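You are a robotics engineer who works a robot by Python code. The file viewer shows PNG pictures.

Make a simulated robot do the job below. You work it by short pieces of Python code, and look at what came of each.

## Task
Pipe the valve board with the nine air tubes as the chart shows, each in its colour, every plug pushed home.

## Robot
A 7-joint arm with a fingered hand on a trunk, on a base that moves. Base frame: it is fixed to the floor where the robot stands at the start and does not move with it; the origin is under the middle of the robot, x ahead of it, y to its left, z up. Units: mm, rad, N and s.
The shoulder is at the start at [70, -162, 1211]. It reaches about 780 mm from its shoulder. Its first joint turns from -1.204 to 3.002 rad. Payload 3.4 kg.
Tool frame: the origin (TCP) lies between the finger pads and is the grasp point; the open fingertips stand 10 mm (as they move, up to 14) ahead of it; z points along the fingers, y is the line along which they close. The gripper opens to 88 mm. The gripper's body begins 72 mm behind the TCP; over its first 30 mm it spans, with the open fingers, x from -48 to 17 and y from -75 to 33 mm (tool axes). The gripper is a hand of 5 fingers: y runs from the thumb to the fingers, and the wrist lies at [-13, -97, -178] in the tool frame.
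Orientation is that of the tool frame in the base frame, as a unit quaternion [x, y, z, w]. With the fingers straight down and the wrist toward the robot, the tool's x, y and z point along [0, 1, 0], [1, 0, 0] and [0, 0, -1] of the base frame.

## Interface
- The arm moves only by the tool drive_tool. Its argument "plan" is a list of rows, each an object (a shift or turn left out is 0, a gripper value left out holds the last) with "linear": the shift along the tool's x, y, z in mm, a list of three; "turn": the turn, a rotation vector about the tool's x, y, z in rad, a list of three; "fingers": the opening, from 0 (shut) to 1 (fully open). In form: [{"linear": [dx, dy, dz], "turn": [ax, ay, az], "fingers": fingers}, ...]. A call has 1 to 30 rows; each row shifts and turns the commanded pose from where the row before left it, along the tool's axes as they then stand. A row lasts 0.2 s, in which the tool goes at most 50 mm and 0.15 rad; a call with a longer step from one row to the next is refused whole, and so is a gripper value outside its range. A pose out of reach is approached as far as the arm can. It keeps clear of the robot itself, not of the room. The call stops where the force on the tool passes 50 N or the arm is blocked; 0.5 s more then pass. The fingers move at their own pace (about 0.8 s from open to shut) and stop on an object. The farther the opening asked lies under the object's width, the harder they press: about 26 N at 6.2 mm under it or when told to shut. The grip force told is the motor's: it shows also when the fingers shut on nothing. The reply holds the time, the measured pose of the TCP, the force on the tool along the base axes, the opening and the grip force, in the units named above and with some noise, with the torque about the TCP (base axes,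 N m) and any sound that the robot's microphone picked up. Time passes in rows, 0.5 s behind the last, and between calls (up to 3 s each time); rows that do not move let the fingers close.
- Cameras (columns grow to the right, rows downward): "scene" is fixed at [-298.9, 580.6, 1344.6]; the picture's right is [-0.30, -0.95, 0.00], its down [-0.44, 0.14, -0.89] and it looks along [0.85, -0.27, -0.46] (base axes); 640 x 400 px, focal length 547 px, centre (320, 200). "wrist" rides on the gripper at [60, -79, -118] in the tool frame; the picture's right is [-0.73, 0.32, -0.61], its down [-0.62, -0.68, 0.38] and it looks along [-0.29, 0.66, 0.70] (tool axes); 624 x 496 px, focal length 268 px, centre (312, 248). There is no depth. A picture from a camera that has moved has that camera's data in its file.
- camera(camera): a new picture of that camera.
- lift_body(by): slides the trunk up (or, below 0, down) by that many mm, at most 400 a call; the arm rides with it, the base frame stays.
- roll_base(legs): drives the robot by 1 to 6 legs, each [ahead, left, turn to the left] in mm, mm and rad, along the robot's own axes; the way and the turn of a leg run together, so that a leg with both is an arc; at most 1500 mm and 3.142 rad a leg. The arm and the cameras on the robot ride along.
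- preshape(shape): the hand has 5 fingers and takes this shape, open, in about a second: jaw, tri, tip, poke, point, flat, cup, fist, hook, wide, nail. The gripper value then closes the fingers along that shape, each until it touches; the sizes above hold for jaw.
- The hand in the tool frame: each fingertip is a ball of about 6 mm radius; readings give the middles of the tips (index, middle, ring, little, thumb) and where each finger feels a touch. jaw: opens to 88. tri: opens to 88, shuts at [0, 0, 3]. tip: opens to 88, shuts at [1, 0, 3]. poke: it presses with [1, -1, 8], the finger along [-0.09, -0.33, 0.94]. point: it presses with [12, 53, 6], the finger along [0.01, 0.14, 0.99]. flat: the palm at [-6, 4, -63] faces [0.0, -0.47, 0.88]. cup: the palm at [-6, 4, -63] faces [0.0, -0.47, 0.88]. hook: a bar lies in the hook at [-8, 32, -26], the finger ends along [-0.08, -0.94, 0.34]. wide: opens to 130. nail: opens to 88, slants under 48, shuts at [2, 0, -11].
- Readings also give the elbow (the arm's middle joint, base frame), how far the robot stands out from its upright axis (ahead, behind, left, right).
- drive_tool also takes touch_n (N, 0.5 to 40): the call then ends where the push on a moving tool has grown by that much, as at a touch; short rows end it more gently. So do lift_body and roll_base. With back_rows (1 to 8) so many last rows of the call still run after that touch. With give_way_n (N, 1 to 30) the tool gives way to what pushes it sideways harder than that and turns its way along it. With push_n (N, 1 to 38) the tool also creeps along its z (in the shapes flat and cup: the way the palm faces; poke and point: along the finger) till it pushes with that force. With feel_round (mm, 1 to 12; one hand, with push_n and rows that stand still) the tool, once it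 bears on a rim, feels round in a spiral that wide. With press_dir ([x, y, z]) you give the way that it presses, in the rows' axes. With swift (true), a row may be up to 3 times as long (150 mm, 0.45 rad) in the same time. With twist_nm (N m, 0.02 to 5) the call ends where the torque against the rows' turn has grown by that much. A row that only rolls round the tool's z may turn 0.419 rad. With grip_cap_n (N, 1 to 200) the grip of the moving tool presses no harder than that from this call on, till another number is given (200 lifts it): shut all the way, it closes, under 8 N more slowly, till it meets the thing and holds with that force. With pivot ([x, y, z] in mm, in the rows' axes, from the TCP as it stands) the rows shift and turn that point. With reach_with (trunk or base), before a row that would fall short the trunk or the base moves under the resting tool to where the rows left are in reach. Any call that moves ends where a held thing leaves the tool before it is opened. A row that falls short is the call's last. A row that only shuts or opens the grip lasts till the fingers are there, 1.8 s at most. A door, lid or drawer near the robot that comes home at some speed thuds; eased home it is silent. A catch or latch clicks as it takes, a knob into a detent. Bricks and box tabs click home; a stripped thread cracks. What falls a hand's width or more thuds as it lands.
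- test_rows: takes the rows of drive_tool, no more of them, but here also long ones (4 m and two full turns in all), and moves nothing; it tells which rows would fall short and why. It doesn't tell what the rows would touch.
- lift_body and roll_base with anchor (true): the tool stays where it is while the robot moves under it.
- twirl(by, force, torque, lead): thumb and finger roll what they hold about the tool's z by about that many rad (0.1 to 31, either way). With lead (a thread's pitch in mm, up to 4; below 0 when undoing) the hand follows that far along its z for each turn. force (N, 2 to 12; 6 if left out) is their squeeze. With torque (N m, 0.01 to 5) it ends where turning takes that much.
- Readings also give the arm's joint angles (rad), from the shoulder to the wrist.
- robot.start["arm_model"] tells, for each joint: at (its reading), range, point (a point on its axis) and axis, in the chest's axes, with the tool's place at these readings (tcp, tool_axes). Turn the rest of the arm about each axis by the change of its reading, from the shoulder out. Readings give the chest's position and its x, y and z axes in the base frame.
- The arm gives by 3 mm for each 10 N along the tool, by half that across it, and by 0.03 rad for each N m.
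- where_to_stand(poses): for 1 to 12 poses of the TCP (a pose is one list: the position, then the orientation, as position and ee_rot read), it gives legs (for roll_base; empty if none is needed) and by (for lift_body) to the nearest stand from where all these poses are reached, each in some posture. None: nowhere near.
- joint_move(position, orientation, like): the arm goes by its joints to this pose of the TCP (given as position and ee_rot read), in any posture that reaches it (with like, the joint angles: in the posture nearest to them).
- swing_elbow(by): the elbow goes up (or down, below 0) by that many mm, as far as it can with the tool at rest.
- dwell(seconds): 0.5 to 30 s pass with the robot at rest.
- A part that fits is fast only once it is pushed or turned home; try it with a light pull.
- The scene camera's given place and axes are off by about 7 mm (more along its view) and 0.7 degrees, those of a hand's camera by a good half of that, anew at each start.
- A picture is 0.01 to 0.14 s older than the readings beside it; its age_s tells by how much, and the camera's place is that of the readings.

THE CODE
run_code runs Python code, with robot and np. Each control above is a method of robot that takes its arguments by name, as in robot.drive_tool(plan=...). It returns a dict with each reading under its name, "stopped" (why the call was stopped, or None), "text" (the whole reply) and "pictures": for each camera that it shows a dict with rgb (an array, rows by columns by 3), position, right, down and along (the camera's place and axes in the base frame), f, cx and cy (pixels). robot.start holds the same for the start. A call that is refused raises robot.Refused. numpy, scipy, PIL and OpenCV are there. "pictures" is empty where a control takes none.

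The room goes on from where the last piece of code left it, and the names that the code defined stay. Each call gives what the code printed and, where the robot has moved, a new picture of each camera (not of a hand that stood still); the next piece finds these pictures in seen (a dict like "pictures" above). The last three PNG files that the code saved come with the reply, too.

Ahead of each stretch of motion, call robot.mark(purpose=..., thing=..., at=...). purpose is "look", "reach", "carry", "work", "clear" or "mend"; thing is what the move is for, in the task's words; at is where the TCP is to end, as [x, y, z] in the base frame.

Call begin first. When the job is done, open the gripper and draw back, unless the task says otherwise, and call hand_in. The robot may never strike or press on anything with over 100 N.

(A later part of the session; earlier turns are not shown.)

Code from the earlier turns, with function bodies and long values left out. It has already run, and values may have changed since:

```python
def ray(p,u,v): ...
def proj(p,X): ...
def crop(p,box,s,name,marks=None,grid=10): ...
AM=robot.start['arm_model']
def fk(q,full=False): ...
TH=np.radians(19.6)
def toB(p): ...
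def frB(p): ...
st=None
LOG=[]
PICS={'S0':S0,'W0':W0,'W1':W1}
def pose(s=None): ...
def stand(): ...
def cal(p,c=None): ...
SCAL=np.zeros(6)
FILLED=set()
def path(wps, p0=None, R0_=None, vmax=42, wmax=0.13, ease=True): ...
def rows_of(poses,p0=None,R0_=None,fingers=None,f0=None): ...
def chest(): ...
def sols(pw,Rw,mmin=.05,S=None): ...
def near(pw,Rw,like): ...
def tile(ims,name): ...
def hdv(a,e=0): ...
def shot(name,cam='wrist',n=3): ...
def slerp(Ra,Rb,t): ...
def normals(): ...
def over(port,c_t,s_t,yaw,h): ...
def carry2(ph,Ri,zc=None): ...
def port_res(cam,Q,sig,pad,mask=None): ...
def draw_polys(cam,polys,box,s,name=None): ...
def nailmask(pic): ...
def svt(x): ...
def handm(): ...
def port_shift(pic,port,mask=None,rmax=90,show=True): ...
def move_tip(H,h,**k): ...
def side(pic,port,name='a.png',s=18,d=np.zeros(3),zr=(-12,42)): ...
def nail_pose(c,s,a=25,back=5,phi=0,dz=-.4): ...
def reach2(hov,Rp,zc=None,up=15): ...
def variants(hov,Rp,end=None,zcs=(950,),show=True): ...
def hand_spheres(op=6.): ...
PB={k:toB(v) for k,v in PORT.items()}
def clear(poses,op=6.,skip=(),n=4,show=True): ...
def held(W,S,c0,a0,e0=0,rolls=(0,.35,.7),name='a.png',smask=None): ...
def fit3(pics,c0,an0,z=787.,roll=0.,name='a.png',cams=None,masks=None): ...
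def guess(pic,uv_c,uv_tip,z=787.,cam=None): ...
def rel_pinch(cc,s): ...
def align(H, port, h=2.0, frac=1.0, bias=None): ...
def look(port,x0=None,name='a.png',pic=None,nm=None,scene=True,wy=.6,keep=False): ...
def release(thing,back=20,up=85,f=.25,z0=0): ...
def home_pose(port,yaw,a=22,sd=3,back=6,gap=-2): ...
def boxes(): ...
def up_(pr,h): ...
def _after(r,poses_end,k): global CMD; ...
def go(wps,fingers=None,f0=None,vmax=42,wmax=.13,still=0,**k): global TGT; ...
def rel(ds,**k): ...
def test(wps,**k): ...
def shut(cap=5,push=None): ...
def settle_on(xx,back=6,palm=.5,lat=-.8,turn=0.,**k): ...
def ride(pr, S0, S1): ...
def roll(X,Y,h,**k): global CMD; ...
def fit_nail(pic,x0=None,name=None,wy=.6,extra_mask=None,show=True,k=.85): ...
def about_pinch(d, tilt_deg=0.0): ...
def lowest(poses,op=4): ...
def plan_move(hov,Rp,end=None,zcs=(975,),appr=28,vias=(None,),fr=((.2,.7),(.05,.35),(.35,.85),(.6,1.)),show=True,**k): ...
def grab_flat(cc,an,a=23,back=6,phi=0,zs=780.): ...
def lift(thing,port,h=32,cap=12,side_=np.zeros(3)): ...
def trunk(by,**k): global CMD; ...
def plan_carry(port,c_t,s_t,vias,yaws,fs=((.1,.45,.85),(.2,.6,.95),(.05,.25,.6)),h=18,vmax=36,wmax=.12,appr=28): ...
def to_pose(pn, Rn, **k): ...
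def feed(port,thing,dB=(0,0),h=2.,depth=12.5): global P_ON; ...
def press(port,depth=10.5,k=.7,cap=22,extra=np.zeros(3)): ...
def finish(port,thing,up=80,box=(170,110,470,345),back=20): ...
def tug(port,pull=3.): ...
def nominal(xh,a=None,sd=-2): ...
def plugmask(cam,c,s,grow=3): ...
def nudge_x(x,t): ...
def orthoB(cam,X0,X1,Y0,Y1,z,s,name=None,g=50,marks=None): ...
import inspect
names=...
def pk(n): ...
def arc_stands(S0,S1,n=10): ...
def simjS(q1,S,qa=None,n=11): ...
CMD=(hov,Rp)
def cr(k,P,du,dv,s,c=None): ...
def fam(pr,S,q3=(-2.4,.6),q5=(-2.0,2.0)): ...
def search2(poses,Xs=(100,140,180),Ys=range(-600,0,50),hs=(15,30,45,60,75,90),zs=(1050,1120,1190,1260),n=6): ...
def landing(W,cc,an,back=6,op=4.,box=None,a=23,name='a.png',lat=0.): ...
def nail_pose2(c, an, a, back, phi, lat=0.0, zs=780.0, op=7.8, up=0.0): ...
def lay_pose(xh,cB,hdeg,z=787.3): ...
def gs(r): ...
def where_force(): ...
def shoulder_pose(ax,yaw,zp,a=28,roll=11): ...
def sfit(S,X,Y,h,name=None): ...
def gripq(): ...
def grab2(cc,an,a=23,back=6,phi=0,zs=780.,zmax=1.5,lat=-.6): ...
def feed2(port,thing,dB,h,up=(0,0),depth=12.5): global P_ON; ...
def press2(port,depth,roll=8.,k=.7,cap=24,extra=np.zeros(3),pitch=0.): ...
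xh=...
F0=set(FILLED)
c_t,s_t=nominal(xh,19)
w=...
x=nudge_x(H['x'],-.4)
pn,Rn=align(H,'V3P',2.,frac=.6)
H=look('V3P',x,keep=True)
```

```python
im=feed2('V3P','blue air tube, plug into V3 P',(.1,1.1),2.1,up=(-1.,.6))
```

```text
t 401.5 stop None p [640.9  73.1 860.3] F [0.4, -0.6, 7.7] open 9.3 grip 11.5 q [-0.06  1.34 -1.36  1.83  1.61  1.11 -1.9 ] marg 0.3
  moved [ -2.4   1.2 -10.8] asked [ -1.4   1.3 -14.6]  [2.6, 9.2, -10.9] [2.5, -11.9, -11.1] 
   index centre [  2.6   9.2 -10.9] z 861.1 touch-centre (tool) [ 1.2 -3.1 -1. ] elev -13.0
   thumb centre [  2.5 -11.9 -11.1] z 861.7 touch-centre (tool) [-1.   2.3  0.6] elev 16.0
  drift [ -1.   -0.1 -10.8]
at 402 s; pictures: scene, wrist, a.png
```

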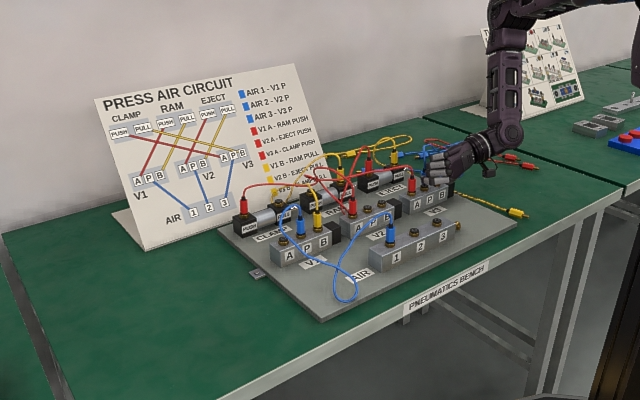

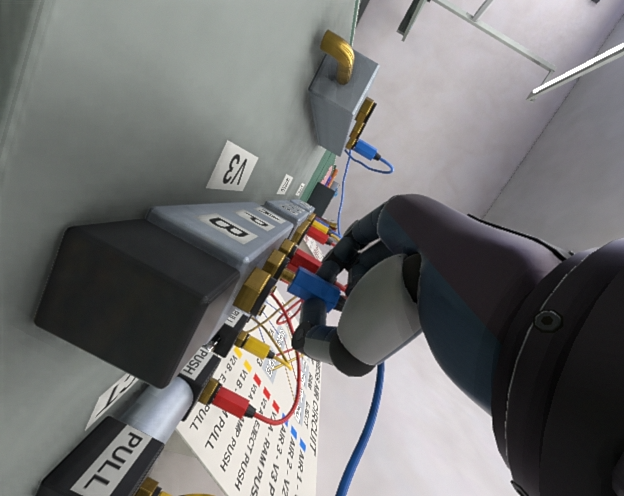

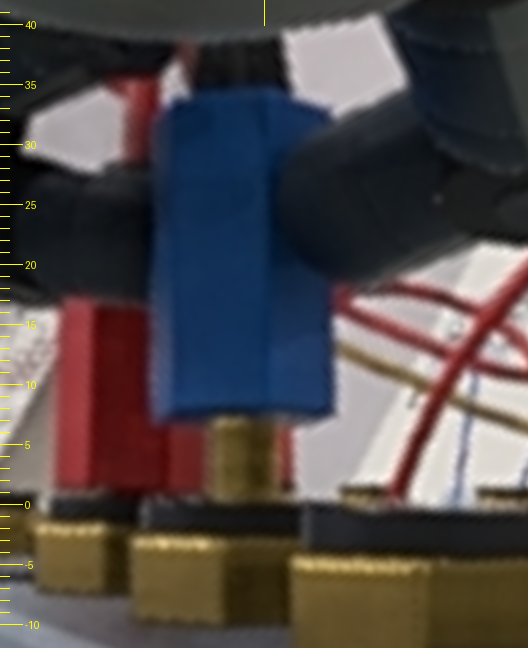

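```python
im=press2('V3P',7+(20-7.7)*.42,roll=7,k=.4)
```

```text
clearance [(4.6, 'V3A', 'iDIP', 0), (5.8, 'V3B', 'tIP', 0), (10.9, 'V3Aboot', 'iDIP', 0)]
t 402.9 stop None p [640.8  73.4 851. ] F [3.6, -2.7, 22.4] open 8.0 grip 23.4 q [-0.06  1.28 -1.36  1.72  1.5   1.18 -1.72] marg 0.23
  heard None
   index centre [  2.6   9.2 -10.9] z 852.8 touch-centre (tool) [-0.4 -2.8 -0.9] elev 7.0
   thumb centre [ -4.2  -9.7 -14.5] z 858.5 touch-centre (tool) [-0.2  3.1  1.4] elev 1.0
at 403 s; pictures: scene, wrist, a.png
```

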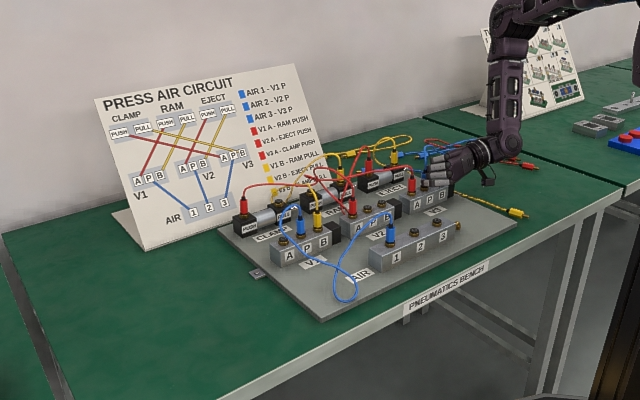

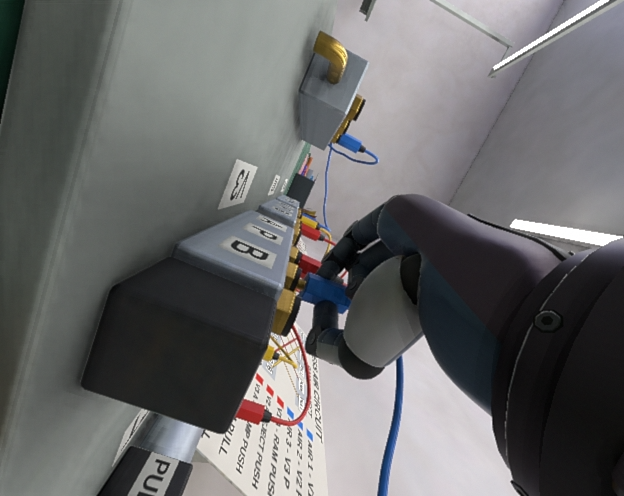

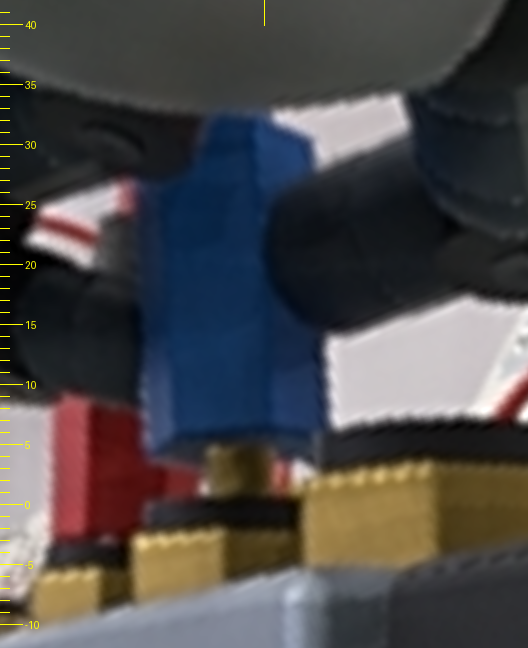

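```python
where_force();print(PB['V3P'])
F=np.array(st['force']);l=np.r_[F[:2]/np.linalg.norm(F[:2]),0]
r=rel([l*1.2+[0,0,-.3],l*2.2+[0,0,-1.2],l*2.6+[0,0,-2.2]],grip_cap_n=200,fingers=0);normals();where_force()
W=shot('W%d'%len(LOG));im=side(W,'V3P','a.png',12)
```

```text
F [ 3.6 -2.7 22.4] T [-0.15  0.18 -0.01] line of force passes (bench) [ 618.9 -149.2  851.5]
[ 620.84 -155.32  837.41]
t 403.8 stop None p [640.7  72.4 847.5] F [-0.8, -1.1, 16.7] open 7.5 grip 25.7 q [-0.07  1.28 -1.36  1.7   1.5   1.18 -1.71] marg 0.23
  moved [-0.1 -1.  -3.5] asked [ 2.1 -1.6 -2.2]  [2.6, 9.2, -10.9] [-4.2, -9.7, -14.5] snap
   index centre [  2.6   9.2 -10.9] z 849.4 touch-centre (tool) [ 0.3 -4.1  0. ] elev -10.0
   thumb centre [ -4.2  -9.7 -14.5] z 855.0 touch-centre (tool) [0.2 3.  2.3] elev -9.0
F [-0.8 -1.1 16.7] T [-0.09  0.15  0.  ] line of force passes (bench) [ 617.7 -148.8  846.7]
at 404 s; pictures: scene, wrist, a.png
```

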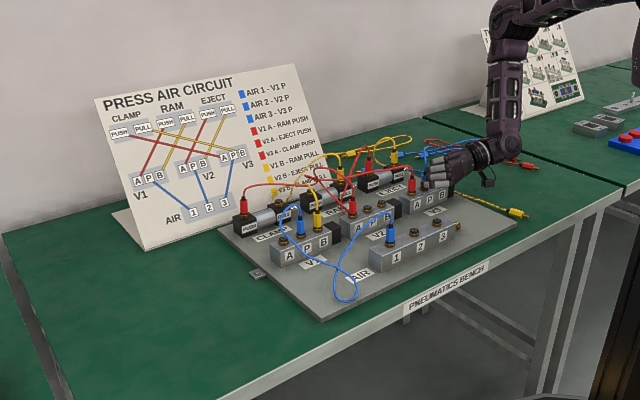

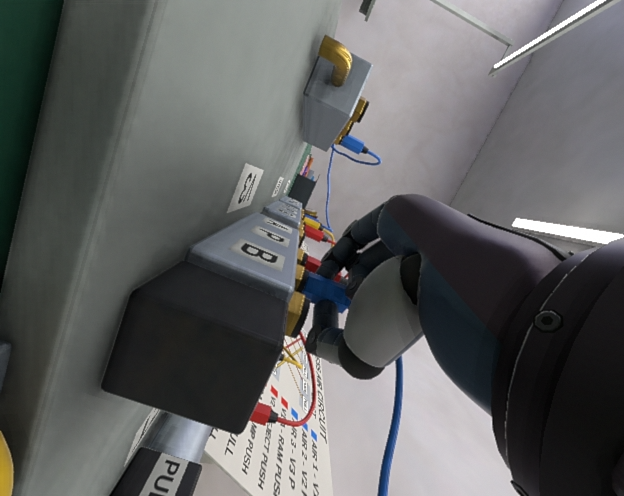

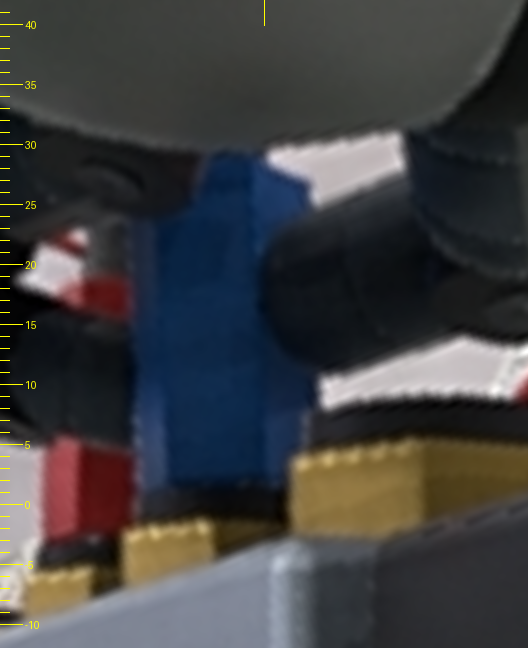

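```python
def finish2(port,thing,up=80,box=(230,110,500,300),back=15,f=.25,side_=0.):
    i0=tug(port);Fz=st['force'][2];FILLED.add(port);z0=min(0,Fz*.5)
    p,R=pose();hb=R[:,2].copy();hb[2]=0;hb/=np.linalg.norm(hb);k=back/20;sv=-R[:,1]*side_;sv[2]=0
    robot.mark(purpose='clear',thing=thing,at=(p-hb*back*1.2+[0,0,up]).tolist())
    r=rel([sv*.5+[0,0,z0],sv+[0,0,z0],sv+[0,0,z0+2]-hb*4*k,sv+[0,0,z0+9]-hb*14*k,sv+[0,0,26]-hb*21*k,sv+[0,0,26+(up-26)*.5]-hb*24*k,sv+[0,0,up]-hb*24*k],fingers=f)
    print(st.get('heard'),st.get('touch'))
    W=shot('W%d'%len(LOG));S=shot('S%d'%len(LOG),'scene',6);tile([i0,side(W,port,None,10)],'a.png');crop(S,box,4,'b.png');return W,S
W,S=finish2('V3P','blue air tube, plug in V3 P',up=90,box=(300,100,560,260),f=.21,side_=1.)
orthoB(cal(S,SCAL),420,1060,-640,-80,785,1.6,'c.png')
```

```text
t 404.7 stop None p [640.6  72.1 850.7] F [-1.3, -0.6, -2.7] open 6.9 grip 25.7 q [-0.07  1.29 -1.36  1.73  1.51  1.18 -1.73] marg 0.24
  moved [-0.1 -0.3  3.2] asked [-0.2 -0.3  9.3]  [2.6, 9.2, -10.9] [-2.1, -10.9, -13.1] 
t 406.6 stop None p [636.7  53.5 941. ] F [0.2, -0.2, 0.1] open 19.6 grip 0.1 q [-0.14  1.57 -1.36  2.1   1.57  1.26 -1.84] marg 0.16
  moved [ -3.9 -18.6  90.3] asked [ -8.3 -16.   90. ]  [2.0, 15.8, -11.0] [2.2, -15.3, -12.0] 
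None None
at 407 s; pictures: scene, wrist, a.png, b.png, c.png
```

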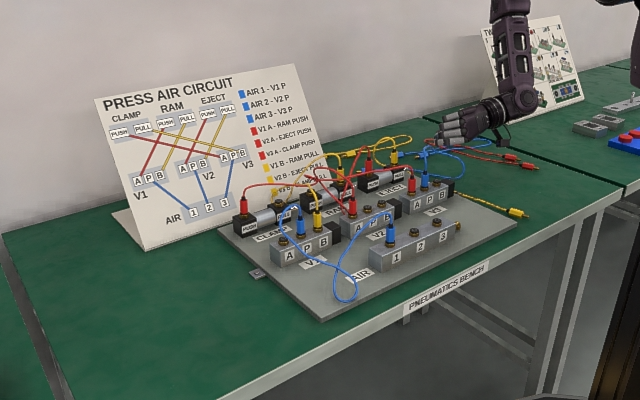

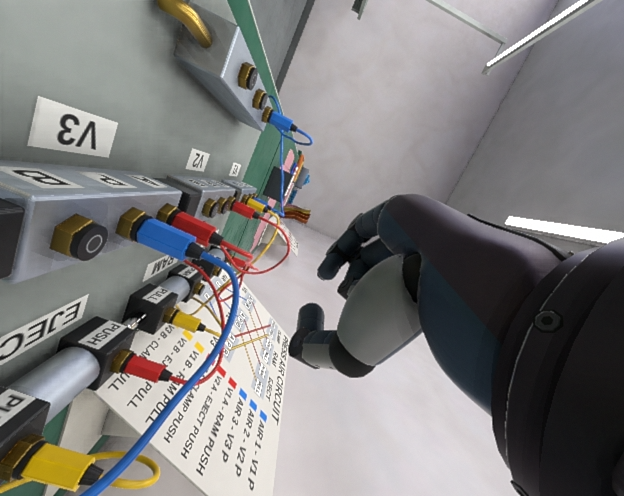

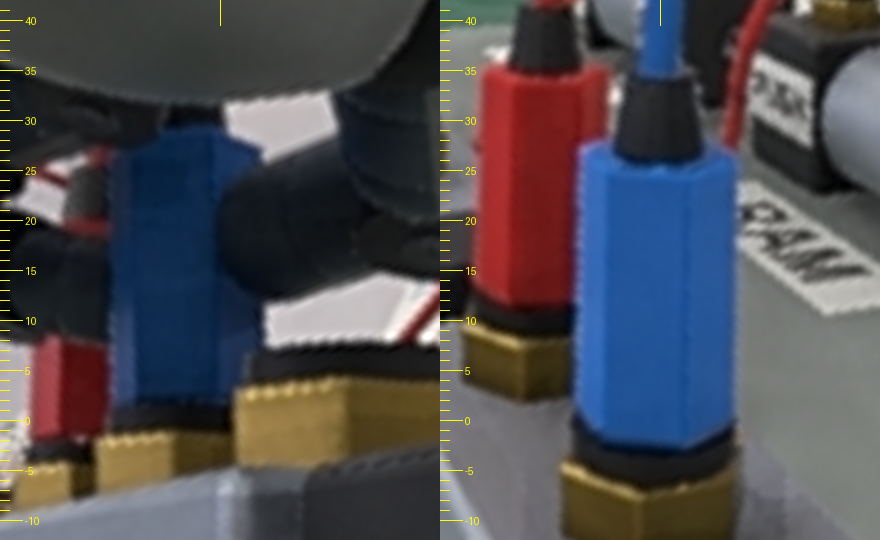

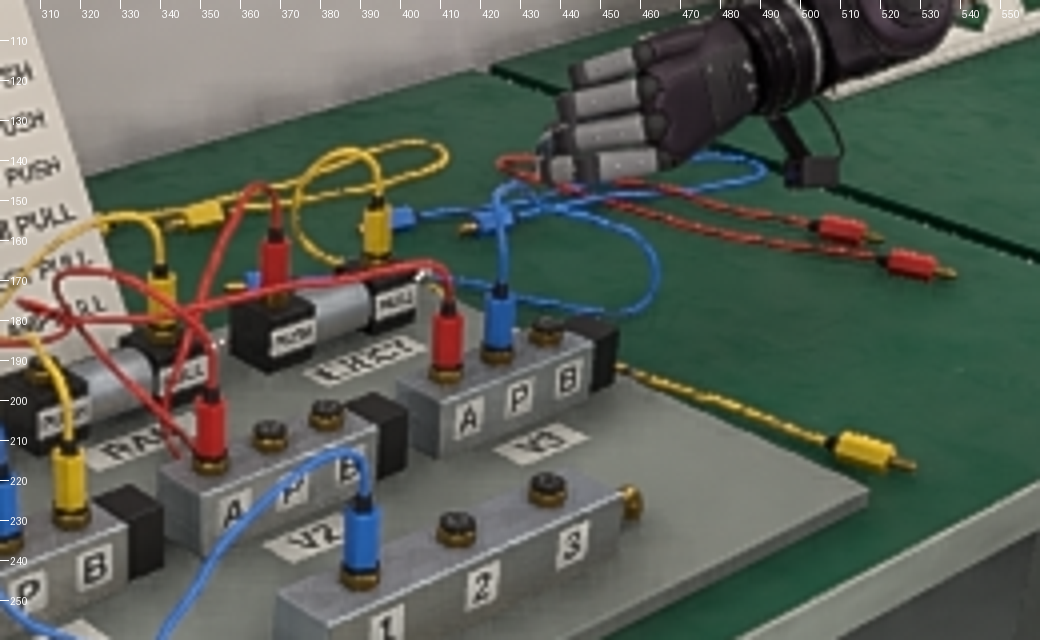

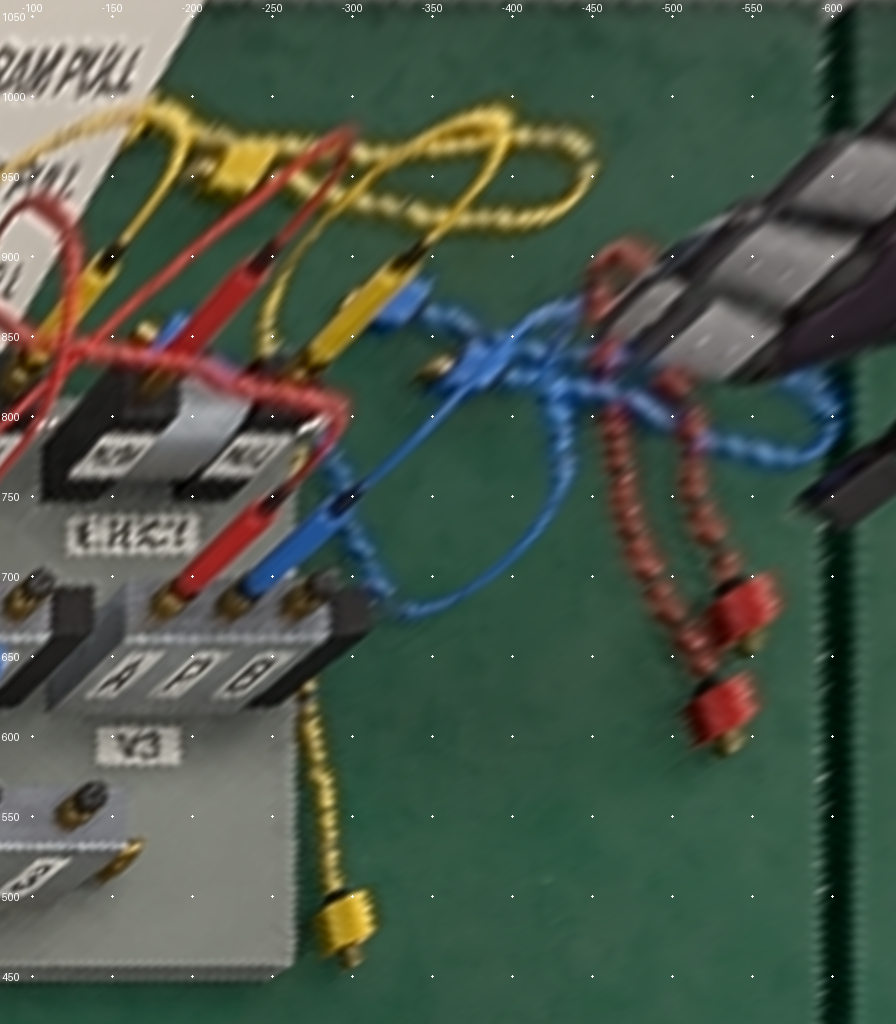

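```python
c3=frB(np.array([843,-190,787.]));a3=np.radians(68)+TH
g,Rp=nail_pose(c3,hdv(a3),23,6);clear([(g+[0,0,34],Rp)],op=7)
w=plan_move(g+[0,0,34],Rp,[(g,Rp)],zcs=(965,),appr=75,fr=((.2,.8),(.05,.5),(.35,.9),(.6,1.)),vias=((0,-30),))
if w and clear(path(w,*CMD),op=7,show=False)>12:
    robot.mark(purpose='reach',thing='blue air tube, plug for AIR 3',at=g.tolist())
    go(w,fingers=.24)
    W=shot('W%d'%len(LOG));cc,an=fit3([W],c3,a3,name='b.png');print(toB(cc).round(1),np.degrees(an-TH));landing(W,cc,an,op=6.8)
    clear([nail_pose(cc,hdv(an),23,6)],op=6.8,skip=('table',))
```

```text
clearance [(10.1, 'EJpullboot', 'thenar', 0), (14.1, 'EJpull', 'thenar', 0), (23.2, 'EJ', 'tMP', 0), (25.9, 'board', 'tIP', 0)]
965 (0, -30) 0.2 0.8 25 would fall short: row 5, 7, 19, 20, 21, 22 (row 5: joint 3, 6 at its end (1 is at the shoulder); short by 8.0 mm and 0.122 rad; an
965 (0, -30) 0.05 0.5 25 would fall short: row 18, 19, 20, 21, 22 (row 18: joint 3, 5 at its end (1 is at the shoulder); short by 11.0 mm and 0.122 rad; an
965 (0, -30) 0.35 0.9 26 would fall short: row 8, 10, 18, 19, 20, 21, 22, 23 (row 8: joint 1, 6 at its end (1 is at the shoulder); short by 5.0 mm and 0.07
965 (0, -30) 0.6 1.0 28 would fall short: row 18, 19, 20, 21, 22, 23, 24 (row 18: joint 5 at its end (1 is at the shoulder); short by 13.0 mm and 0.105 ra
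at 407 s; pictures: scene, wrist
```

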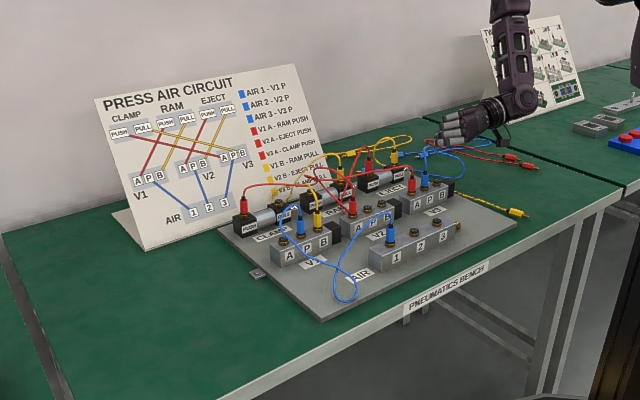

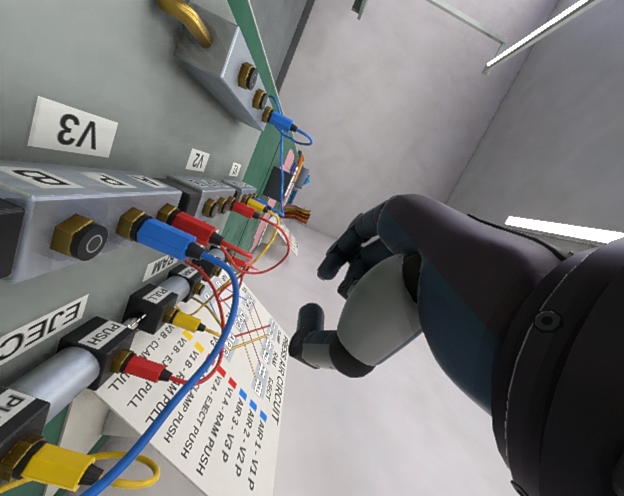

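```python
for h in(75,90,105):
    g,Rp=nail_pose(c3,hdv(np.radians(h)+TH),25,6);print('heading',h,end='');clear([(g,Rp)],op=7,skip=('table',))
    Q,e,m=sols(g,Rp,mmin=.15)
    for q,ee,mm in list(zip(Q,e,m))[::max(1,len(Q)//6)]: print('    ',q.round(2),toB(ee).round(),round(mm,2))
    w=plan_move(g+[0,0,45],Rp,[(g,Rp)],zcs=(945,),appr=60,fr=((.1,.6),(.05,.35),(.1,.95)),vias=(None,(40,30)))
```

```text
heading 75  clearance [(-3.5, 'board', 'tIP', 0), (10.5, 'EJpull', 'thenar', 0), (11.5, 'EJ', 'tbase', 0), (13.8, 'EJpullboot', 'cam', 0)]
Traceback (most recent call last):
  File "code276", line 3, in <module>
    Q,e,m=sols(g,Rp,mmin=.15)
          ~~~~^^^^^^^^^^^^^^^
  File "code18", line 7, in sols
    Q,el=ik_all(Rc.T@(pw-c),Rc.T@Rw)
         ~~~~~~^^^^^^^^^^^^^^^^^^^^^
  File "code7", line 17, in ik_all
    q4=np.interp(-d,-_d,_q4);R4=Ry(-q4);w0=E0+R4@F0
                                              ~~^~~
ValueError: matmul: Input operand 1 does not have enough dimensions (has 0, gufunc core with signature (n?,k),(k,m?)->(n?,m?) requires 1)
at 407 s; pictures: none, as the robot has not moved
```

```python
import linecache
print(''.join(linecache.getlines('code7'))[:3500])
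import builtins,types
used=set()
for n,f in list(globals().items()):
    if isinstance(f,types.FunctionType):
        def names(c):
            s=set(c.co_names)
            for k in c.co_consts:
                if isinstance(k,types.CodeType): s|=names(k)
            return s
        used|={u for u in names(f.__code__) if u in globals() and not callable(globals()[u]) and not isinstance(globals()[u],types.ModuleType)}
print(sorted(used))
```

```text
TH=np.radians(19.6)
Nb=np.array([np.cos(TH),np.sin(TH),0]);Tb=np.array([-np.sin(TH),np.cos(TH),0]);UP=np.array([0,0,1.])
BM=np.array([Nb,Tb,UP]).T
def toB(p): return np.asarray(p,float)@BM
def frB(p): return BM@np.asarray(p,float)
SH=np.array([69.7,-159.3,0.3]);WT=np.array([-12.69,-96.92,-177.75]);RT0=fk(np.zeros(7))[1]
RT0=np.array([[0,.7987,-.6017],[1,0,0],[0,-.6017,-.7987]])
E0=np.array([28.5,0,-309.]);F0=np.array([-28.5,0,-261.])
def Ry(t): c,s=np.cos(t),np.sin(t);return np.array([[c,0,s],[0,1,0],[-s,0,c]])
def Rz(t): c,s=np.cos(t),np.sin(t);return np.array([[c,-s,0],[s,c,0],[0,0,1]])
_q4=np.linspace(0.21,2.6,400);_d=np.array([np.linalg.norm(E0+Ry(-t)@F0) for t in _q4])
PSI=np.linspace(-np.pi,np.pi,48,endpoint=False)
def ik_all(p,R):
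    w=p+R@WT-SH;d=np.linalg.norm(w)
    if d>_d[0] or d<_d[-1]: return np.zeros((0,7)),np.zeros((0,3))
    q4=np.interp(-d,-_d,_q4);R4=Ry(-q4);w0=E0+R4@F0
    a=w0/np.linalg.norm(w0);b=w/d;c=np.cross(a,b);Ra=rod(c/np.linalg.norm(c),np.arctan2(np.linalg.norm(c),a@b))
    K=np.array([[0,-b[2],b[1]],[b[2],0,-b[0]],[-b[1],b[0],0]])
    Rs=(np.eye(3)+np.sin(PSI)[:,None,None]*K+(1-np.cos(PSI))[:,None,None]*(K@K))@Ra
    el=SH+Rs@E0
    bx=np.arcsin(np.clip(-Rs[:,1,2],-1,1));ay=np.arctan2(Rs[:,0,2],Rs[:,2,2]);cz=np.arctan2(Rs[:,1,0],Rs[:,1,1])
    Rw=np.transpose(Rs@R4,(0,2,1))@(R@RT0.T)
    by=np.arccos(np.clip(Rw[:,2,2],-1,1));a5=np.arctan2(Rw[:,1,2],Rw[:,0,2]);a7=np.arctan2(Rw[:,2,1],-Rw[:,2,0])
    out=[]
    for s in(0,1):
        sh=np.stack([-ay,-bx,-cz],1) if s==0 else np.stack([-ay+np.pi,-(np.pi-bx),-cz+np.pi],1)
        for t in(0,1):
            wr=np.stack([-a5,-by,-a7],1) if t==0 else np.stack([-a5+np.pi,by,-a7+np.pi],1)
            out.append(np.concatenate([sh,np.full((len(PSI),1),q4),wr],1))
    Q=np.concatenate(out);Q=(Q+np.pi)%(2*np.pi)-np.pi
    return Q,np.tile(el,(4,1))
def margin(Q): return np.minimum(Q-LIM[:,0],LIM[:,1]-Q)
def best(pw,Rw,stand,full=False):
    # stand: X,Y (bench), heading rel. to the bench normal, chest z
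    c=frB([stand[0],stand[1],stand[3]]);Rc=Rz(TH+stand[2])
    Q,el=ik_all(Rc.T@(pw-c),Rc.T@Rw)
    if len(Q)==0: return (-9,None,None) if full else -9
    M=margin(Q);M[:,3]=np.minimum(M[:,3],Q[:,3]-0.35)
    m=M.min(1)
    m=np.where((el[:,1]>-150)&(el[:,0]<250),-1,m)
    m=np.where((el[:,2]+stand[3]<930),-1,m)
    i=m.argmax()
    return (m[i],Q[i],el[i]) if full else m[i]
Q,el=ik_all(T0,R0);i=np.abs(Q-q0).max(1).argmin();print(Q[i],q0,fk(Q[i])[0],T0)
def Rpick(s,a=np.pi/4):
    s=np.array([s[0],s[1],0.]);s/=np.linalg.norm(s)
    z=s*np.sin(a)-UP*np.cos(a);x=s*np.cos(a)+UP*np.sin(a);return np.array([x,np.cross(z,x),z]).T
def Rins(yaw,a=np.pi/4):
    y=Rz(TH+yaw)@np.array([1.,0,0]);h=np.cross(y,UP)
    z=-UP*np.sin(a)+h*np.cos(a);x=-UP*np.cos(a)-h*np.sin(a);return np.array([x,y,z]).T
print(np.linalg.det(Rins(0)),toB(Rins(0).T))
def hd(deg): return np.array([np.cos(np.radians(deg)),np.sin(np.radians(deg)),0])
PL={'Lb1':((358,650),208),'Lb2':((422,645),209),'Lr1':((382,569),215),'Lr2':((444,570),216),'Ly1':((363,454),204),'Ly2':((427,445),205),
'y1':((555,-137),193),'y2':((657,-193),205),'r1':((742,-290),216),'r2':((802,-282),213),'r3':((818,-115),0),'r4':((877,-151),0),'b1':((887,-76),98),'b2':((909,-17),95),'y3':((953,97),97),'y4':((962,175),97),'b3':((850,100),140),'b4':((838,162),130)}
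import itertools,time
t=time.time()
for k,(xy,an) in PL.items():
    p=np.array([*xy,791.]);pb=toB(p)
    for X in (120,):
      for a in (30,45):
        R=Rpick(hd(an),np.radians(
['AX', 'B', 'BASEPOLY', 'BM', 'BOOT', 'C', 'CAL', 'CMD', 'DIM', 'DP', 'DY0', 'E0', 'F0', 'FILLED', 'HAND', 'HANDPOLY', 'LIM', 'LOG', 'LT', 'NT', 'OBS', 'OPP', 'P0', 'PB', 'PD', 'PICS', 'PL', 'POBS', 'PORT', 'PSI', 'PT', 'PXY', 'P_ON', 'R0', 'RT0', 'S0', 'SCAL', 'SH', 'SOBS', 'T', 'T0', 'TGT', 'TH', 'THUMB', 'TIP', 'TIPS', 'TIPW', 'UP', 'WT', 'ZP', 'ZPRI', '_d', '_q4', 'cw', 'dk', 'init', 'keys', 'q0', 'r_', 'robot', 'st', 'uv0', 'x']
at 407 s; pictures: none, as the robot has not moved
```

```python
F0=np.array([-28.5,0,-261.])
def gnames(c):
    s=set(c.co_names)
    for k in c.co_consts:
        if isinstance(k,types.CodeType): s|=gnames(k)
    return s
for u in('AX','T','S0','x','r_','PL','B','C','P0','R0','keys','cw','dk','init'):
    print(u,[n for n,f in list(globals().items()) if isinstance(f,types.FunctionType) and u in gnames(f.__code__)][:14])
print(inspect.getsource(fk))
import re
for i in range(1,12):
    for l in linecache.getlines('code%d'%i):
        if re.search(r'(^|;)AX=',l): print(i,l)
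```

```text
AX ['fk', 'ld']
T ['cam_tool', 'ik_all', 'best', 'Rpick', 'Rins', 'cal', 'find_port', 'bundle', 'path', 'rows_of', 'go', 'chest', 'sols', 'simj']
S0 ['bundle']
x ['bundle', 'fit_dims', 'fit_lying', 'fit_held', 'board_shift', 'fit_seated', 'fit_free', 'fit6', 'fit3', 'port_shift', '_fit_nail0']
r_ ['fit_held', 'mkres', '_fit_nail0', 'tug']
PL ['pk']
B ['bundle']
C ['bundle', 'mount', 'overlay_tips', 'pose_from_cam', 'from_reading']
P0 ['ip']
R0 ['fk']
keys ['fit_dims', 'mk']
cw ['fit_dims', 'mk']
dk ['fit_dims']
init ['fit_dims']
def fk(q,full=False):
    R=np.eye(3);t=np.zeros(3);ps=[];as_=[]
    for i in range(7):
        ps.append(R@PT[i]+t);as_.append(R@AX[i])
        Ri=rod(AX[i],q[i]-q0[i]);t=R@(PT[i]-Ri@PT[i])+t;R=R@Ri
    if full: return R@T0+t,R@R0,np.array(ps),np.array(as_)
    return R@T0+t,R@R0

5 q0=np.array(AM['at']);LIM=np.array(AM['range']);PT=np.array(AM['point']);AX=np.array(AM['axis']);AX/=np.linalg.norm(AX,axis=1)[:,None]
at 407 s; pictures: none, as the robot has not moved
```

```python
AX=np.array(AM['axis']);AX/=np.linalg.norm(AX,axis=1)[:,None]
c_,Rc_=chest();print((c_+Rc_@fk(np.array(st['joint angles']))[0]-pose()[0]).round(1))
for h in(75,90,105):
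    g,Rp=nail_pose(c3,hdv(np.radians(h)+TH),25,6);print('heading',h,end='');clear([(g,Rp)],op=7,skip=('table',))
    Q,e,m=sols(g,Rp,mmin=.15)
    for q,ee,mm in list(zip(Q,e,m))[::max(1,len(Q)//6)]: print('    ',q.round(2),toB(ee).round(),round(mm,2))
    w=plan_move(g+[0,0,45],Rp,[(g,Rp)],zcs=(945,),appr=60,fr=((.1,.6),(.05,.35),(.1,.95)),vias=(None,(40,30)))
```

```text
[-3.1  1.2  0.8]
heading 75  clearance [(-3.5, 'board', 'tIP', 0), (10.5, 'EJpull', 'thenar', 0), (11.5, 'EJ', 'tbase', 0), (13.8, 'EJpullboot', 'cam', 0)]
     [ 0.99  1.19 -2.38  1.2  -0.15 -0.56 -2.75] [ 653. -298. 1179.] 0.19
     [-0.29  0.98 -0.17  1.2   0.13 -0.54  2.12] [ 584. -402. 1093.] 0.86
     [-0.24  0.65  0.36  1.2   0.21 -0.62  1.4 ] [ 525. -388. 1029.] 0.8
     [-0.03  0.37  0.82  1.2   0.2  -0.7   0.76] [ 481. -324.  988.] 0.71
     [ 0.28  0.2   1.3   1.2   0.12 -0.77  0.17] [ 470. -236.  985.] 0.6
     [ 0.62  0.19  1.79  1.2  -0.   -0.79 -0.39] [ 498. -162. 1023.] 0.59
     [ 0.93  0.34  2.27  1.2  -0.12 -0.77 -0.96] [ 552. -131. 1085.] 0.29
945 None 0.1 0.6 24 would fall short: row 18, 19, 20, 21 (row 18: joint 5 at its end (1 is at the shoulder); short by 12.0 mm and 0.122 rad; another p
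945 None 0.05 0.35 24 would fall short: row 18, 19, 20, 21 (row 18: joint 5 at its end (1 is at the shoulder); short by 6.0 mm and 0.087 rad; another po
945 None 0.1 0.95 26 would fall short: row 10, 12, 19, 20, 21, 23 (row 10: joint 1, 6 at its end (1 is at the shoulder); short by 8.0 mm and 0.122 rad;
945 (40, 30) 0.1 0.6 24 would fall short: row 17, 18, 19, 20, 21 (row 17: joint 5 at its end (1 is at the shoulder); short by 4.0 mm and 0.052 rad; anothe
945 (40, 30) 0.05 0.35 24 would fall short: row 18, 19, 20, 21 (row 18: joint 5 at its end (1 is at the shoulder); short by 5.0 mm and 0.105 rad; another po
945 (40, 30) 0.1 0.95 25 would fall short: row 16, 17, 18, 19, 20 (row 16: joint 5 at its end (1 is at the shoulder); short by 3.0 mm and 0.052 rad; anothe
heading 90  clearance [(-2.4, 'board', 'tIP', 0), (7.4, 'EJpullboot', 'cam', 0), (20.3, 'EJ', 'tbase', 0), (25.0, 'EJpull', 'cam', 0)]
     [ 0.92  1.21 -2.36  1.1  -0.69 -0.47 -2.43] [ 651. -307. 1174.] 0.21
     [-0.32  0.95 -0.05  1.1   0.49 -0.29  1.49] [ 578. -406. 1088.] 0.84
     [-0.15  0.54  0.65  1.1   0.66 -0.6   0.47] [ 512. -364. 1012.] 0.82
     [ 0.24  0.3   1.3   1.1   0.39 -0.86 -0.19] [ 492. -258.  992.] 0.55
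     [ 0.69  0.33  1.98  1.1   0.01 -0.97 -0.82] [ 535. -172. 1043.] 0.45
     [ 0.58  1.27 -1.81  1.1   2.49  0.38  0.43] [ 645. -337. 1166.] 0.37
     [-0.26  0.7   0.37  1.1  -2.45  0.46 -2.33] [ 537. -393. 1041.] 0.41
945 None 0.1 0.6 23 would fall short: row 21, 22, 23 (row 21: joint 1 at its end (1 is at the shoulder); short by 29.0 mm and 0.017 rad; another postu
945 None 0.05 0.35 23 would fall short: row 21, 22, 23 (row 21: joint 1 at its end (1 is at the shoulder); short by 29.0 mm and 0.017 rad; another postu
945 None 0.1 0.95 25 would fall short: row 23, 24, 25 (row 23: joint 1 at its end (1 is at the shoulder); short by 29.0 mm and 0.017 rad; another postu
945 (40, 30) 0.1 0.6 23 would fall short: row 21, 22, 23 (row 21: joint 1 at its end (1 is at the shoulder); short by 28.0 mm and 0.017 rad; another postu
945 (40, 30) 0.05 0.35 23 would fall short: row 21, 22, 23 (row 21: joint 1 at its end (1 is at the shoulder); short by 28.0 mm and 0.017 rad; another postu
945 (40, 30) 0.1 0.95 24 would fall short: row 22, 23, 24 (row 22: joint 1 at its end (1 is at the shoulder); short by 28.0 mm and 0.017 rad; another postu
heading 105  clearance [(1.3, 'board', 'tIP', 0), (11.3, 'EJpullboot', 'cam', 0), (26.2, 'EJpull', 'cam', 0), (32.1, 'EJ', 'tMP', 0)]
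     [ 0.81  1.18 -2.31  0.92 -1.34 -0.49 -1.96] [ 646. -310. 1161.] 0.26
     [-0.22  1.04 -0.27  0.92  2.18 -0.16 -0.23] [ 597. -391. 1104.] 0.68
     [-0.12  0.64  0.62  0.92  1.14 -0.64 -0.12] [ 538. -363. 1030.] 0.78
     [ 0.28  0.41  1.39  0.92  0.51 -1.   -0.57] [ 525. -266. 1010.] 0.42
     [ 0.73  0.5   2.16  0.92 -0.14 -1.09 -1.11] [ 572. -198. 1065.] 0.32
     [ 0.08  1.21 -1.02  0.92  1.12  0.18  1.29] [ 626. -367. 1139.] 0.88
     [ 0.28  0.41  1.39  0.92 -2.63  1.    2.58] [ 525. -266. 1010.] 0.23
945 None 0.1 0.6 22 every row is in reach
  clearance [(35.0, 'EJpullboot', 'tIP', 14), (37.0, 'EJ', 'tIP', 19), (38.1, 'board', 'tIP', 19), (44.9, 'EJpull', 'tMP', 19)]
   lowest over board [933. 934. 933. 932. 931. 931. 931. 932. 932. 934. 935. 929. 922. 915. 908. 901. 911. 992. 953. 935.]
at 407 s; pictures: scene, wrist
```

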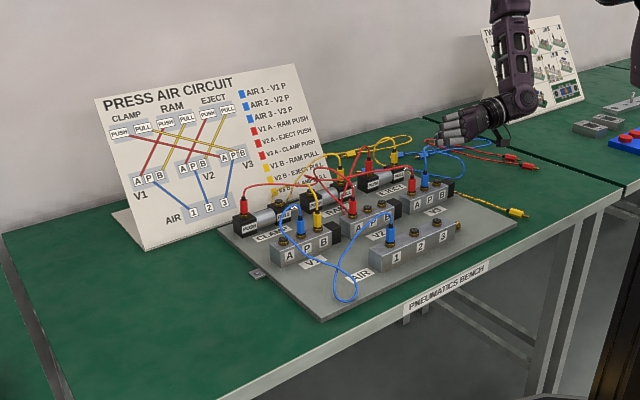

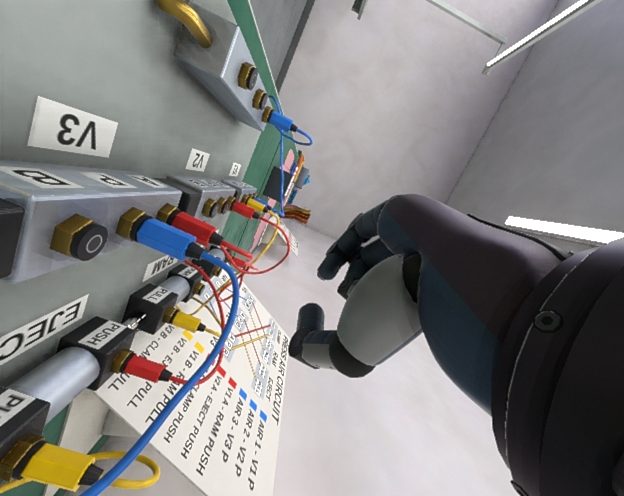

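```python
S=shot('S%d'%len(LOG),'scene',12);crop(S,(345,158,420,184),16,'a.png',grid=5)
SC=cal(S,SCAL)
def onz(cam,u,v,z):
    o,d=ray(cam,u,v);return toB(o+d*(z-o[2])/d[2]).round(1)
print(onz(SC,356,171.7,787),onz(SC,361,171,787))
S_=PICS['SA'];crop(S_,(345,158,420,184),16,'b.png',grid=5)
print([proj(SC,frB(np.array([842,-188,787.]))+hdv(np.radians(112.4)+TH)*t).round(1) for t in(26.5,13,-13)])
```

```text
[ 852.8 -162.6  787. ] [ 848.5 -175.2  787. ]
[array([361.8, 174.4]), array([364.3, 172.4]), array([368.9, 168.7])]
at 407 s; pictures: a.png, b.png
```

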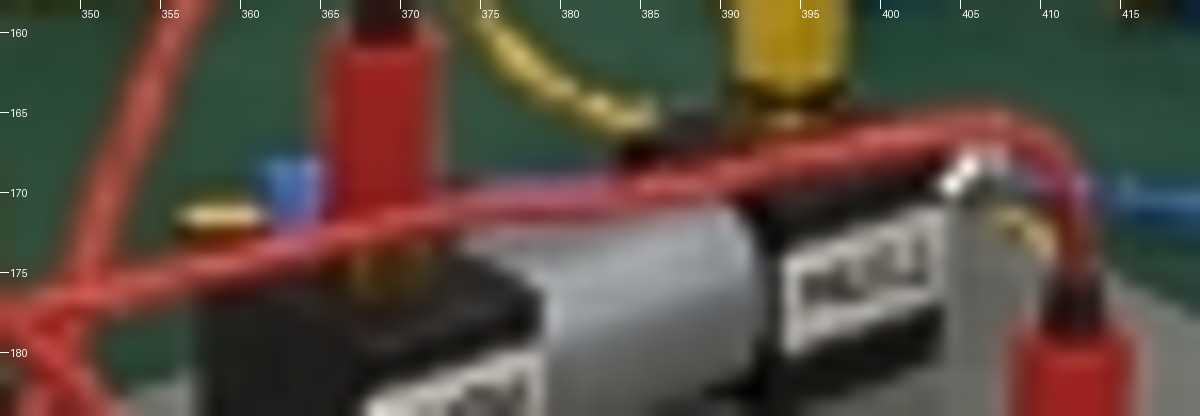

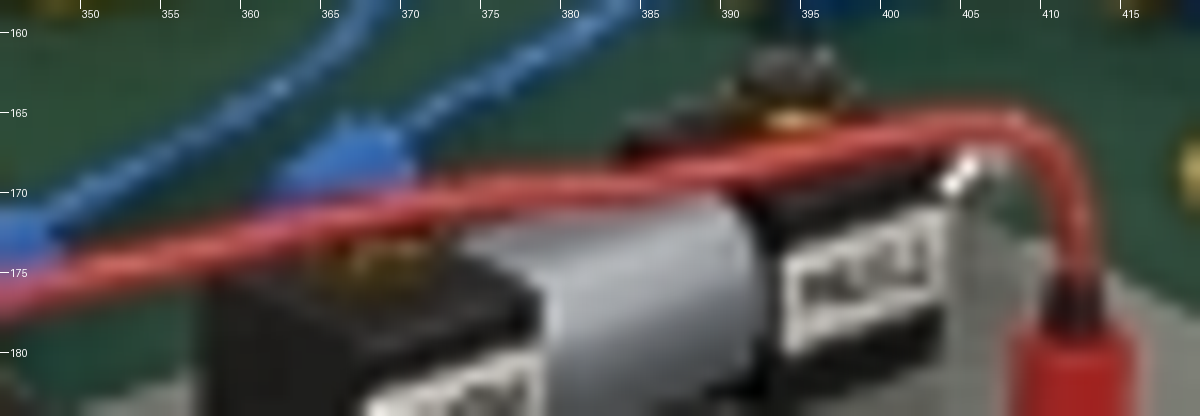

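```python
c3=frB(np.array([844,-188,787.]));a3=np.radians(74)+TH
g,Rp=nail_pose(c3,hdv(a3),25,6)
def T_(w,**k):
    rows=rows_of(path(w,*CMD,**k),*CMD)
    if len(rows)>30: rows=rows_of(path(w,*CMD,vmax=48,wmax=.148),*CMD)
    t=robot.test_rows(plan=rows[:30])['text'].split('\n')[0];print(len(rows),t[:150]);return 'every row' in t
p,R=CMD
for h1,a1,zz,dx in((105,25,110,0),(115,25,110,0),(105,40,110,0),(100,10,110,0),(105,25,110,40),(95,35,110,30)):
    g1,R1=nail_pose(c3,hdv(np.radians(h1)+TH),a1,6)
    w=[(p*.5+g1*.5+[0,0,90],slerp(R,R1,.5)),(g1+frB(np.array([dx,-15,zz+20.])),R1),(g+frB(np.array([8,-8,75.])),Rp),(g+[0,0,30],Rp),(g,Rp)]
    print(h1,a1,dx,end=' ');T_(w)
q1=near(g+[0,0,130],Rp,np.array([-0.29,0.98,-0.17,1.2,0.13,-0.54,2.12]));print(q1.round(2));simjS(q1,stand())
q1=near(g+[0,0,130],Rp,np.array([-0.1,0.4,0.8,1.4,0.2,-0.7,.7]));print(q1.round(2));simjS(q1,stand())
```

```text
105 25 0 25 would fall short: row 22, 23, 24, 25 (row 22: joint 1, 5 at its end (1 is at the shoulder); short by 8.0 mm and 0.07 rad; another posture of the arm r
115 25 0 26 would fall short: row 23, 24, 25, 26 (row 23: joint 1, 5 at its end (1 is at the shoulder); short by 8.0 mm and 0.087 rad; another posture of the arm 
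105 40 0 27 would fall short: row 24, 25 (row 24: joint 5 at its end (1 is at the shoulder); short by 9.0 mm and 0.105 rad; another posture of the arm reaches the
100 10 0 25 would fall short: row 22, 23, 24, 25 (row 22: joint 1, 5 at its end (1 is at the shoulder); short by 16.0 mm and 0.122 rad; another posture of the arm
105 25 40 25 would fall short: row 22, 23, 24, 25 (row 22: joint 1, 5 at its end (1 is at the shoulder); short by 12.0 mm and 0.087 rad; another posture of the arm
95 35 30 26 would fall short: row 23, 24 (row 23: joint 5 at its end (1 is at the shoulder); short by 18.0 mm and 0.122 rad; another posture of the arm reaches th
[-0.76  1.12  0.4   1.67  0.4  -0.85  1.96]
0.0 [ 614. -161.  943.] low 912.0 chart 259.0 elbow [ 642. -398. 1241.] wrist [ 548. -343. 1002.] tilt 71.0
0.1 [ 583. -126.  923.] low 906.0 chart 255.0 elbow [ 641. -397. 1228.] wrist [ 558. -315.  993.] tilt 59.0
0.2 [ 558. -104.  906.] low 882.0 chart 261.0 elbow [ 638. -398. 1216.] wrist [ 569. -289.  987.] tilt 48.0
0.3 [546. -90. 890.] low 864.0 chart 265.0 elbow [ 635. -400. 1205.] wrist [ 582. -265.  985.] tilt 38.0
0.4 [550. -83. 875.] low 851.0 chart 263.0 elbow [ 631. -403. 1195.] wrist [ 597. -245.  988.] tilt 29.0
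0.5 [570. -80. 864.] low 845.0 chart 244.0 elbow [ 627. -408. 1186.] wrist [ 614. -230.  993.] tilt 22.0
0.6 [604. -82. 856.] low 845.0 chart 198.0 elbow [ 621. -414. 1178.] wrist [ 634. -220. 1002.] tilt 18.0
0.7 [653. -89. 855.] low 850.0 chart 152.0 elbow [ 615. -421. 1172.] wrist [ 655. -216. 1014.] tilt 18.0
0.8 [ 712. -107.  862.] low 859.0 chart 96.0 elbow [ 609. -430. 1167.] wrist [ 679. -219. 1028.] tilt 18.0
0.9 [ 778. -140.  879.] low 876.0 chart 68.0 elbow [ 601. -440. 1164.] wrist [ 703. -229. 1044.] tilt 20.0
1.0 [ 844. -191.  908.] low 906.0 chart 125.0 elbow [ 593. -451. 1162.] wrist [ 726. -247. 1063.] tilt 25.0
[-0.05  0.4   0.89  1.67  0.19 -1.19  0.81]
0.0 [ 614. -161.  943.] low 912.0 chart 259.0 elbow [ 642. -398. 1241.] wrist [ 548. -343. 1002.] tilt 71.0
0.1 [575. -84. 941.] low 900.0 chart 255.0 elbow [ 638. -395. 1207.] wrist [ 552. -280.  987.] tilt 68.0
0.2 [551. -21. 952.] low 906.0 chart 274.0 elbow [ 631. -389. 1175.] wrist [ 559. -221.  987.] tilt 66.0
0.3 [548.  29. 968.] low 924.0 chart 284.0 elbow [ 621. -383. 1145.] wrist [ 571. -170. 1000.] tilt 64.0
0.4 [571.  66. 986.] low 950.0 chart 275.0 elbow [ 609. -376. 1117.] wrist [ 590. -132. 1022.] tilt 60.0
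0.5 [ 617.   87. 1003.] low 970.0 chart 248.0 elbow [ 594. -369. 1092.] wrist [ 614. -111. 1048.] tilt 55.0
0.6 [ 680.   83. 1015.] low 981.0 chart 209.0 elbow [ 578. -362. 1069.] wrist [ 643. -108. 1072.] tilt 49.0
0.7 [ 750.   51. 1016.] low 983.0 chart 165.0 elbow [ 559. -355. 1047.] wrist [ 673. -122. 1088.] tilt 42.0
0.8 [ 810.  -11. 1000.] low 972.0 chart 93.0 elbow [ 538. -348. 1028.] wrist [ 700. -153. 1094.] tilt 34.0
0.9 [846. -95. 963.] low 946.0 chart 29.0 elbow [ 514. -341. 1010.] wrist [ 719. -196. 1086.] tilt 27.0
1.0 [ 844. -191.  908.] low 906.0 chart 125.0 elbow [ 488. -333.  994.] wrist [ 726. -247. 1063.] tilt 25.0
at 407 s; pictures: scene, wrist
```

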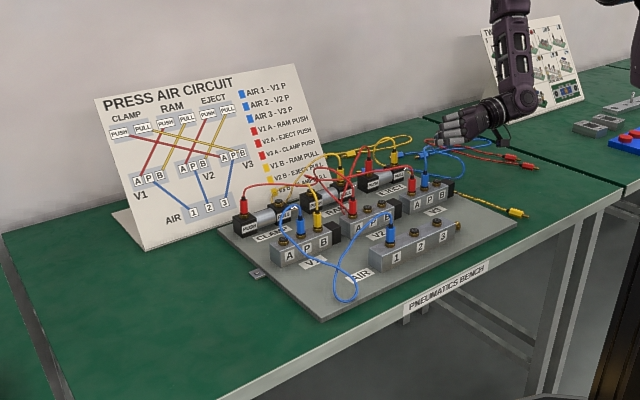

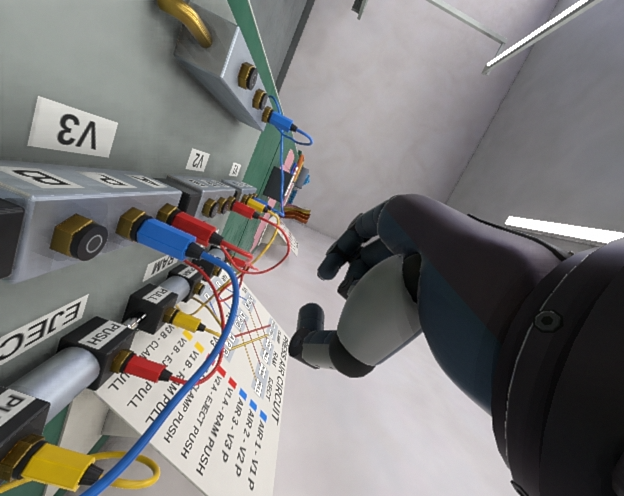

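```python
def jpath(q1,pT,RT,zmin=935,n=8,pull=0.):
    qa=np.array(st['joint angles']);c,Rc=chest();p0,R0_=CMD;out=[]
    e0=p0-(c+Rc@fk(qa)[0]);e1=pT-(c+Rc@fk(q1)[0])
    for t in np.linspace(0,1,n+1)[1:-1]:
        p_,R_=fk(qa+(q1-qa)*t);pw=c+Rc@p_+e0*(1-t)+e1*t;Rw=Rc@R_
        pw=pw*(1-pull)+(p0*(1-t)+pT*t)*pull
        Hs,Hr,Hn=hand_spheres(6);low=((pw+Hs@Rw.T)[:,2]-Hr).min();pw[2]+=max(0,zmin-low);out.append((pw,Rw))
    return out+[(pT,RT)]
hv=g+frB(np.array([6,-6,140.]));res=[]
for like in([-0.29,0.98,-0.17,1.2,0.13,-0.54,2.12],[-0.3,0.8,0.3,1.5,0.2,-0.9,1.5]):
  q1=near(hv,Rp,np.array(like))
  for pull in(1.,.6,.0):
    w=jpath(q1,hv,Rp,pull=pull)+[(g+frB(np.array([6,-6,70.])),Rp),(g+[0,0,30],Rp)];print(q1.round(1),pull,end=' ')
    if T_(w+[(g,Rp)]): res.append(w)
```

```text
[-0.8  1.1  0.5  1.7  0.4 -0.8  1.9] 1.0 28 every row is in reach
[-0.8  1.1  0.5  1.7  0.4 -0.8  1.9] 0.6 28 every row is in reach
[-0.8  1.1  0.5  1.7  0.4 -0.8  1.9] 0.0 28 would fall short: row 25, 26, 27, 28 (row 25: joint 1, 5 at its end (1 is at the shoulder); short by 10.0 mm and 0.017 rad; another posture of the arm
[-0.5  0.8  0.6  1.7  0.4 -1.   1.5] 1.0 30 would fall short: row 27, 28, 29, 30 (row 27: joint 1, 5 at its end (1 is at the shoulder); short by 26.0 mm and 0.017 rad; another posture of the arm
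[-0.5  0.8  0.6  1.7  0.4 -1.   1.5] 0.6 30 would fall short: row 27, 28, 29, 30 (row 27: joint 1, 5 at its end (1 is at the shoulder); short by 26.0 mm and 0.017 rad; another posture of the arm
[-0.5  0.8  0.6  1.7  0.4 -1.   1.5] 0.0 30 would fall short: row 17, 27, 28, 29, 30 (row 17: joint 5 at its end (1 is at the shoulder); short by 6.0 mm and 0.035 rad; another posture of the arm
at 407 s; pictures: scene, wrist
```

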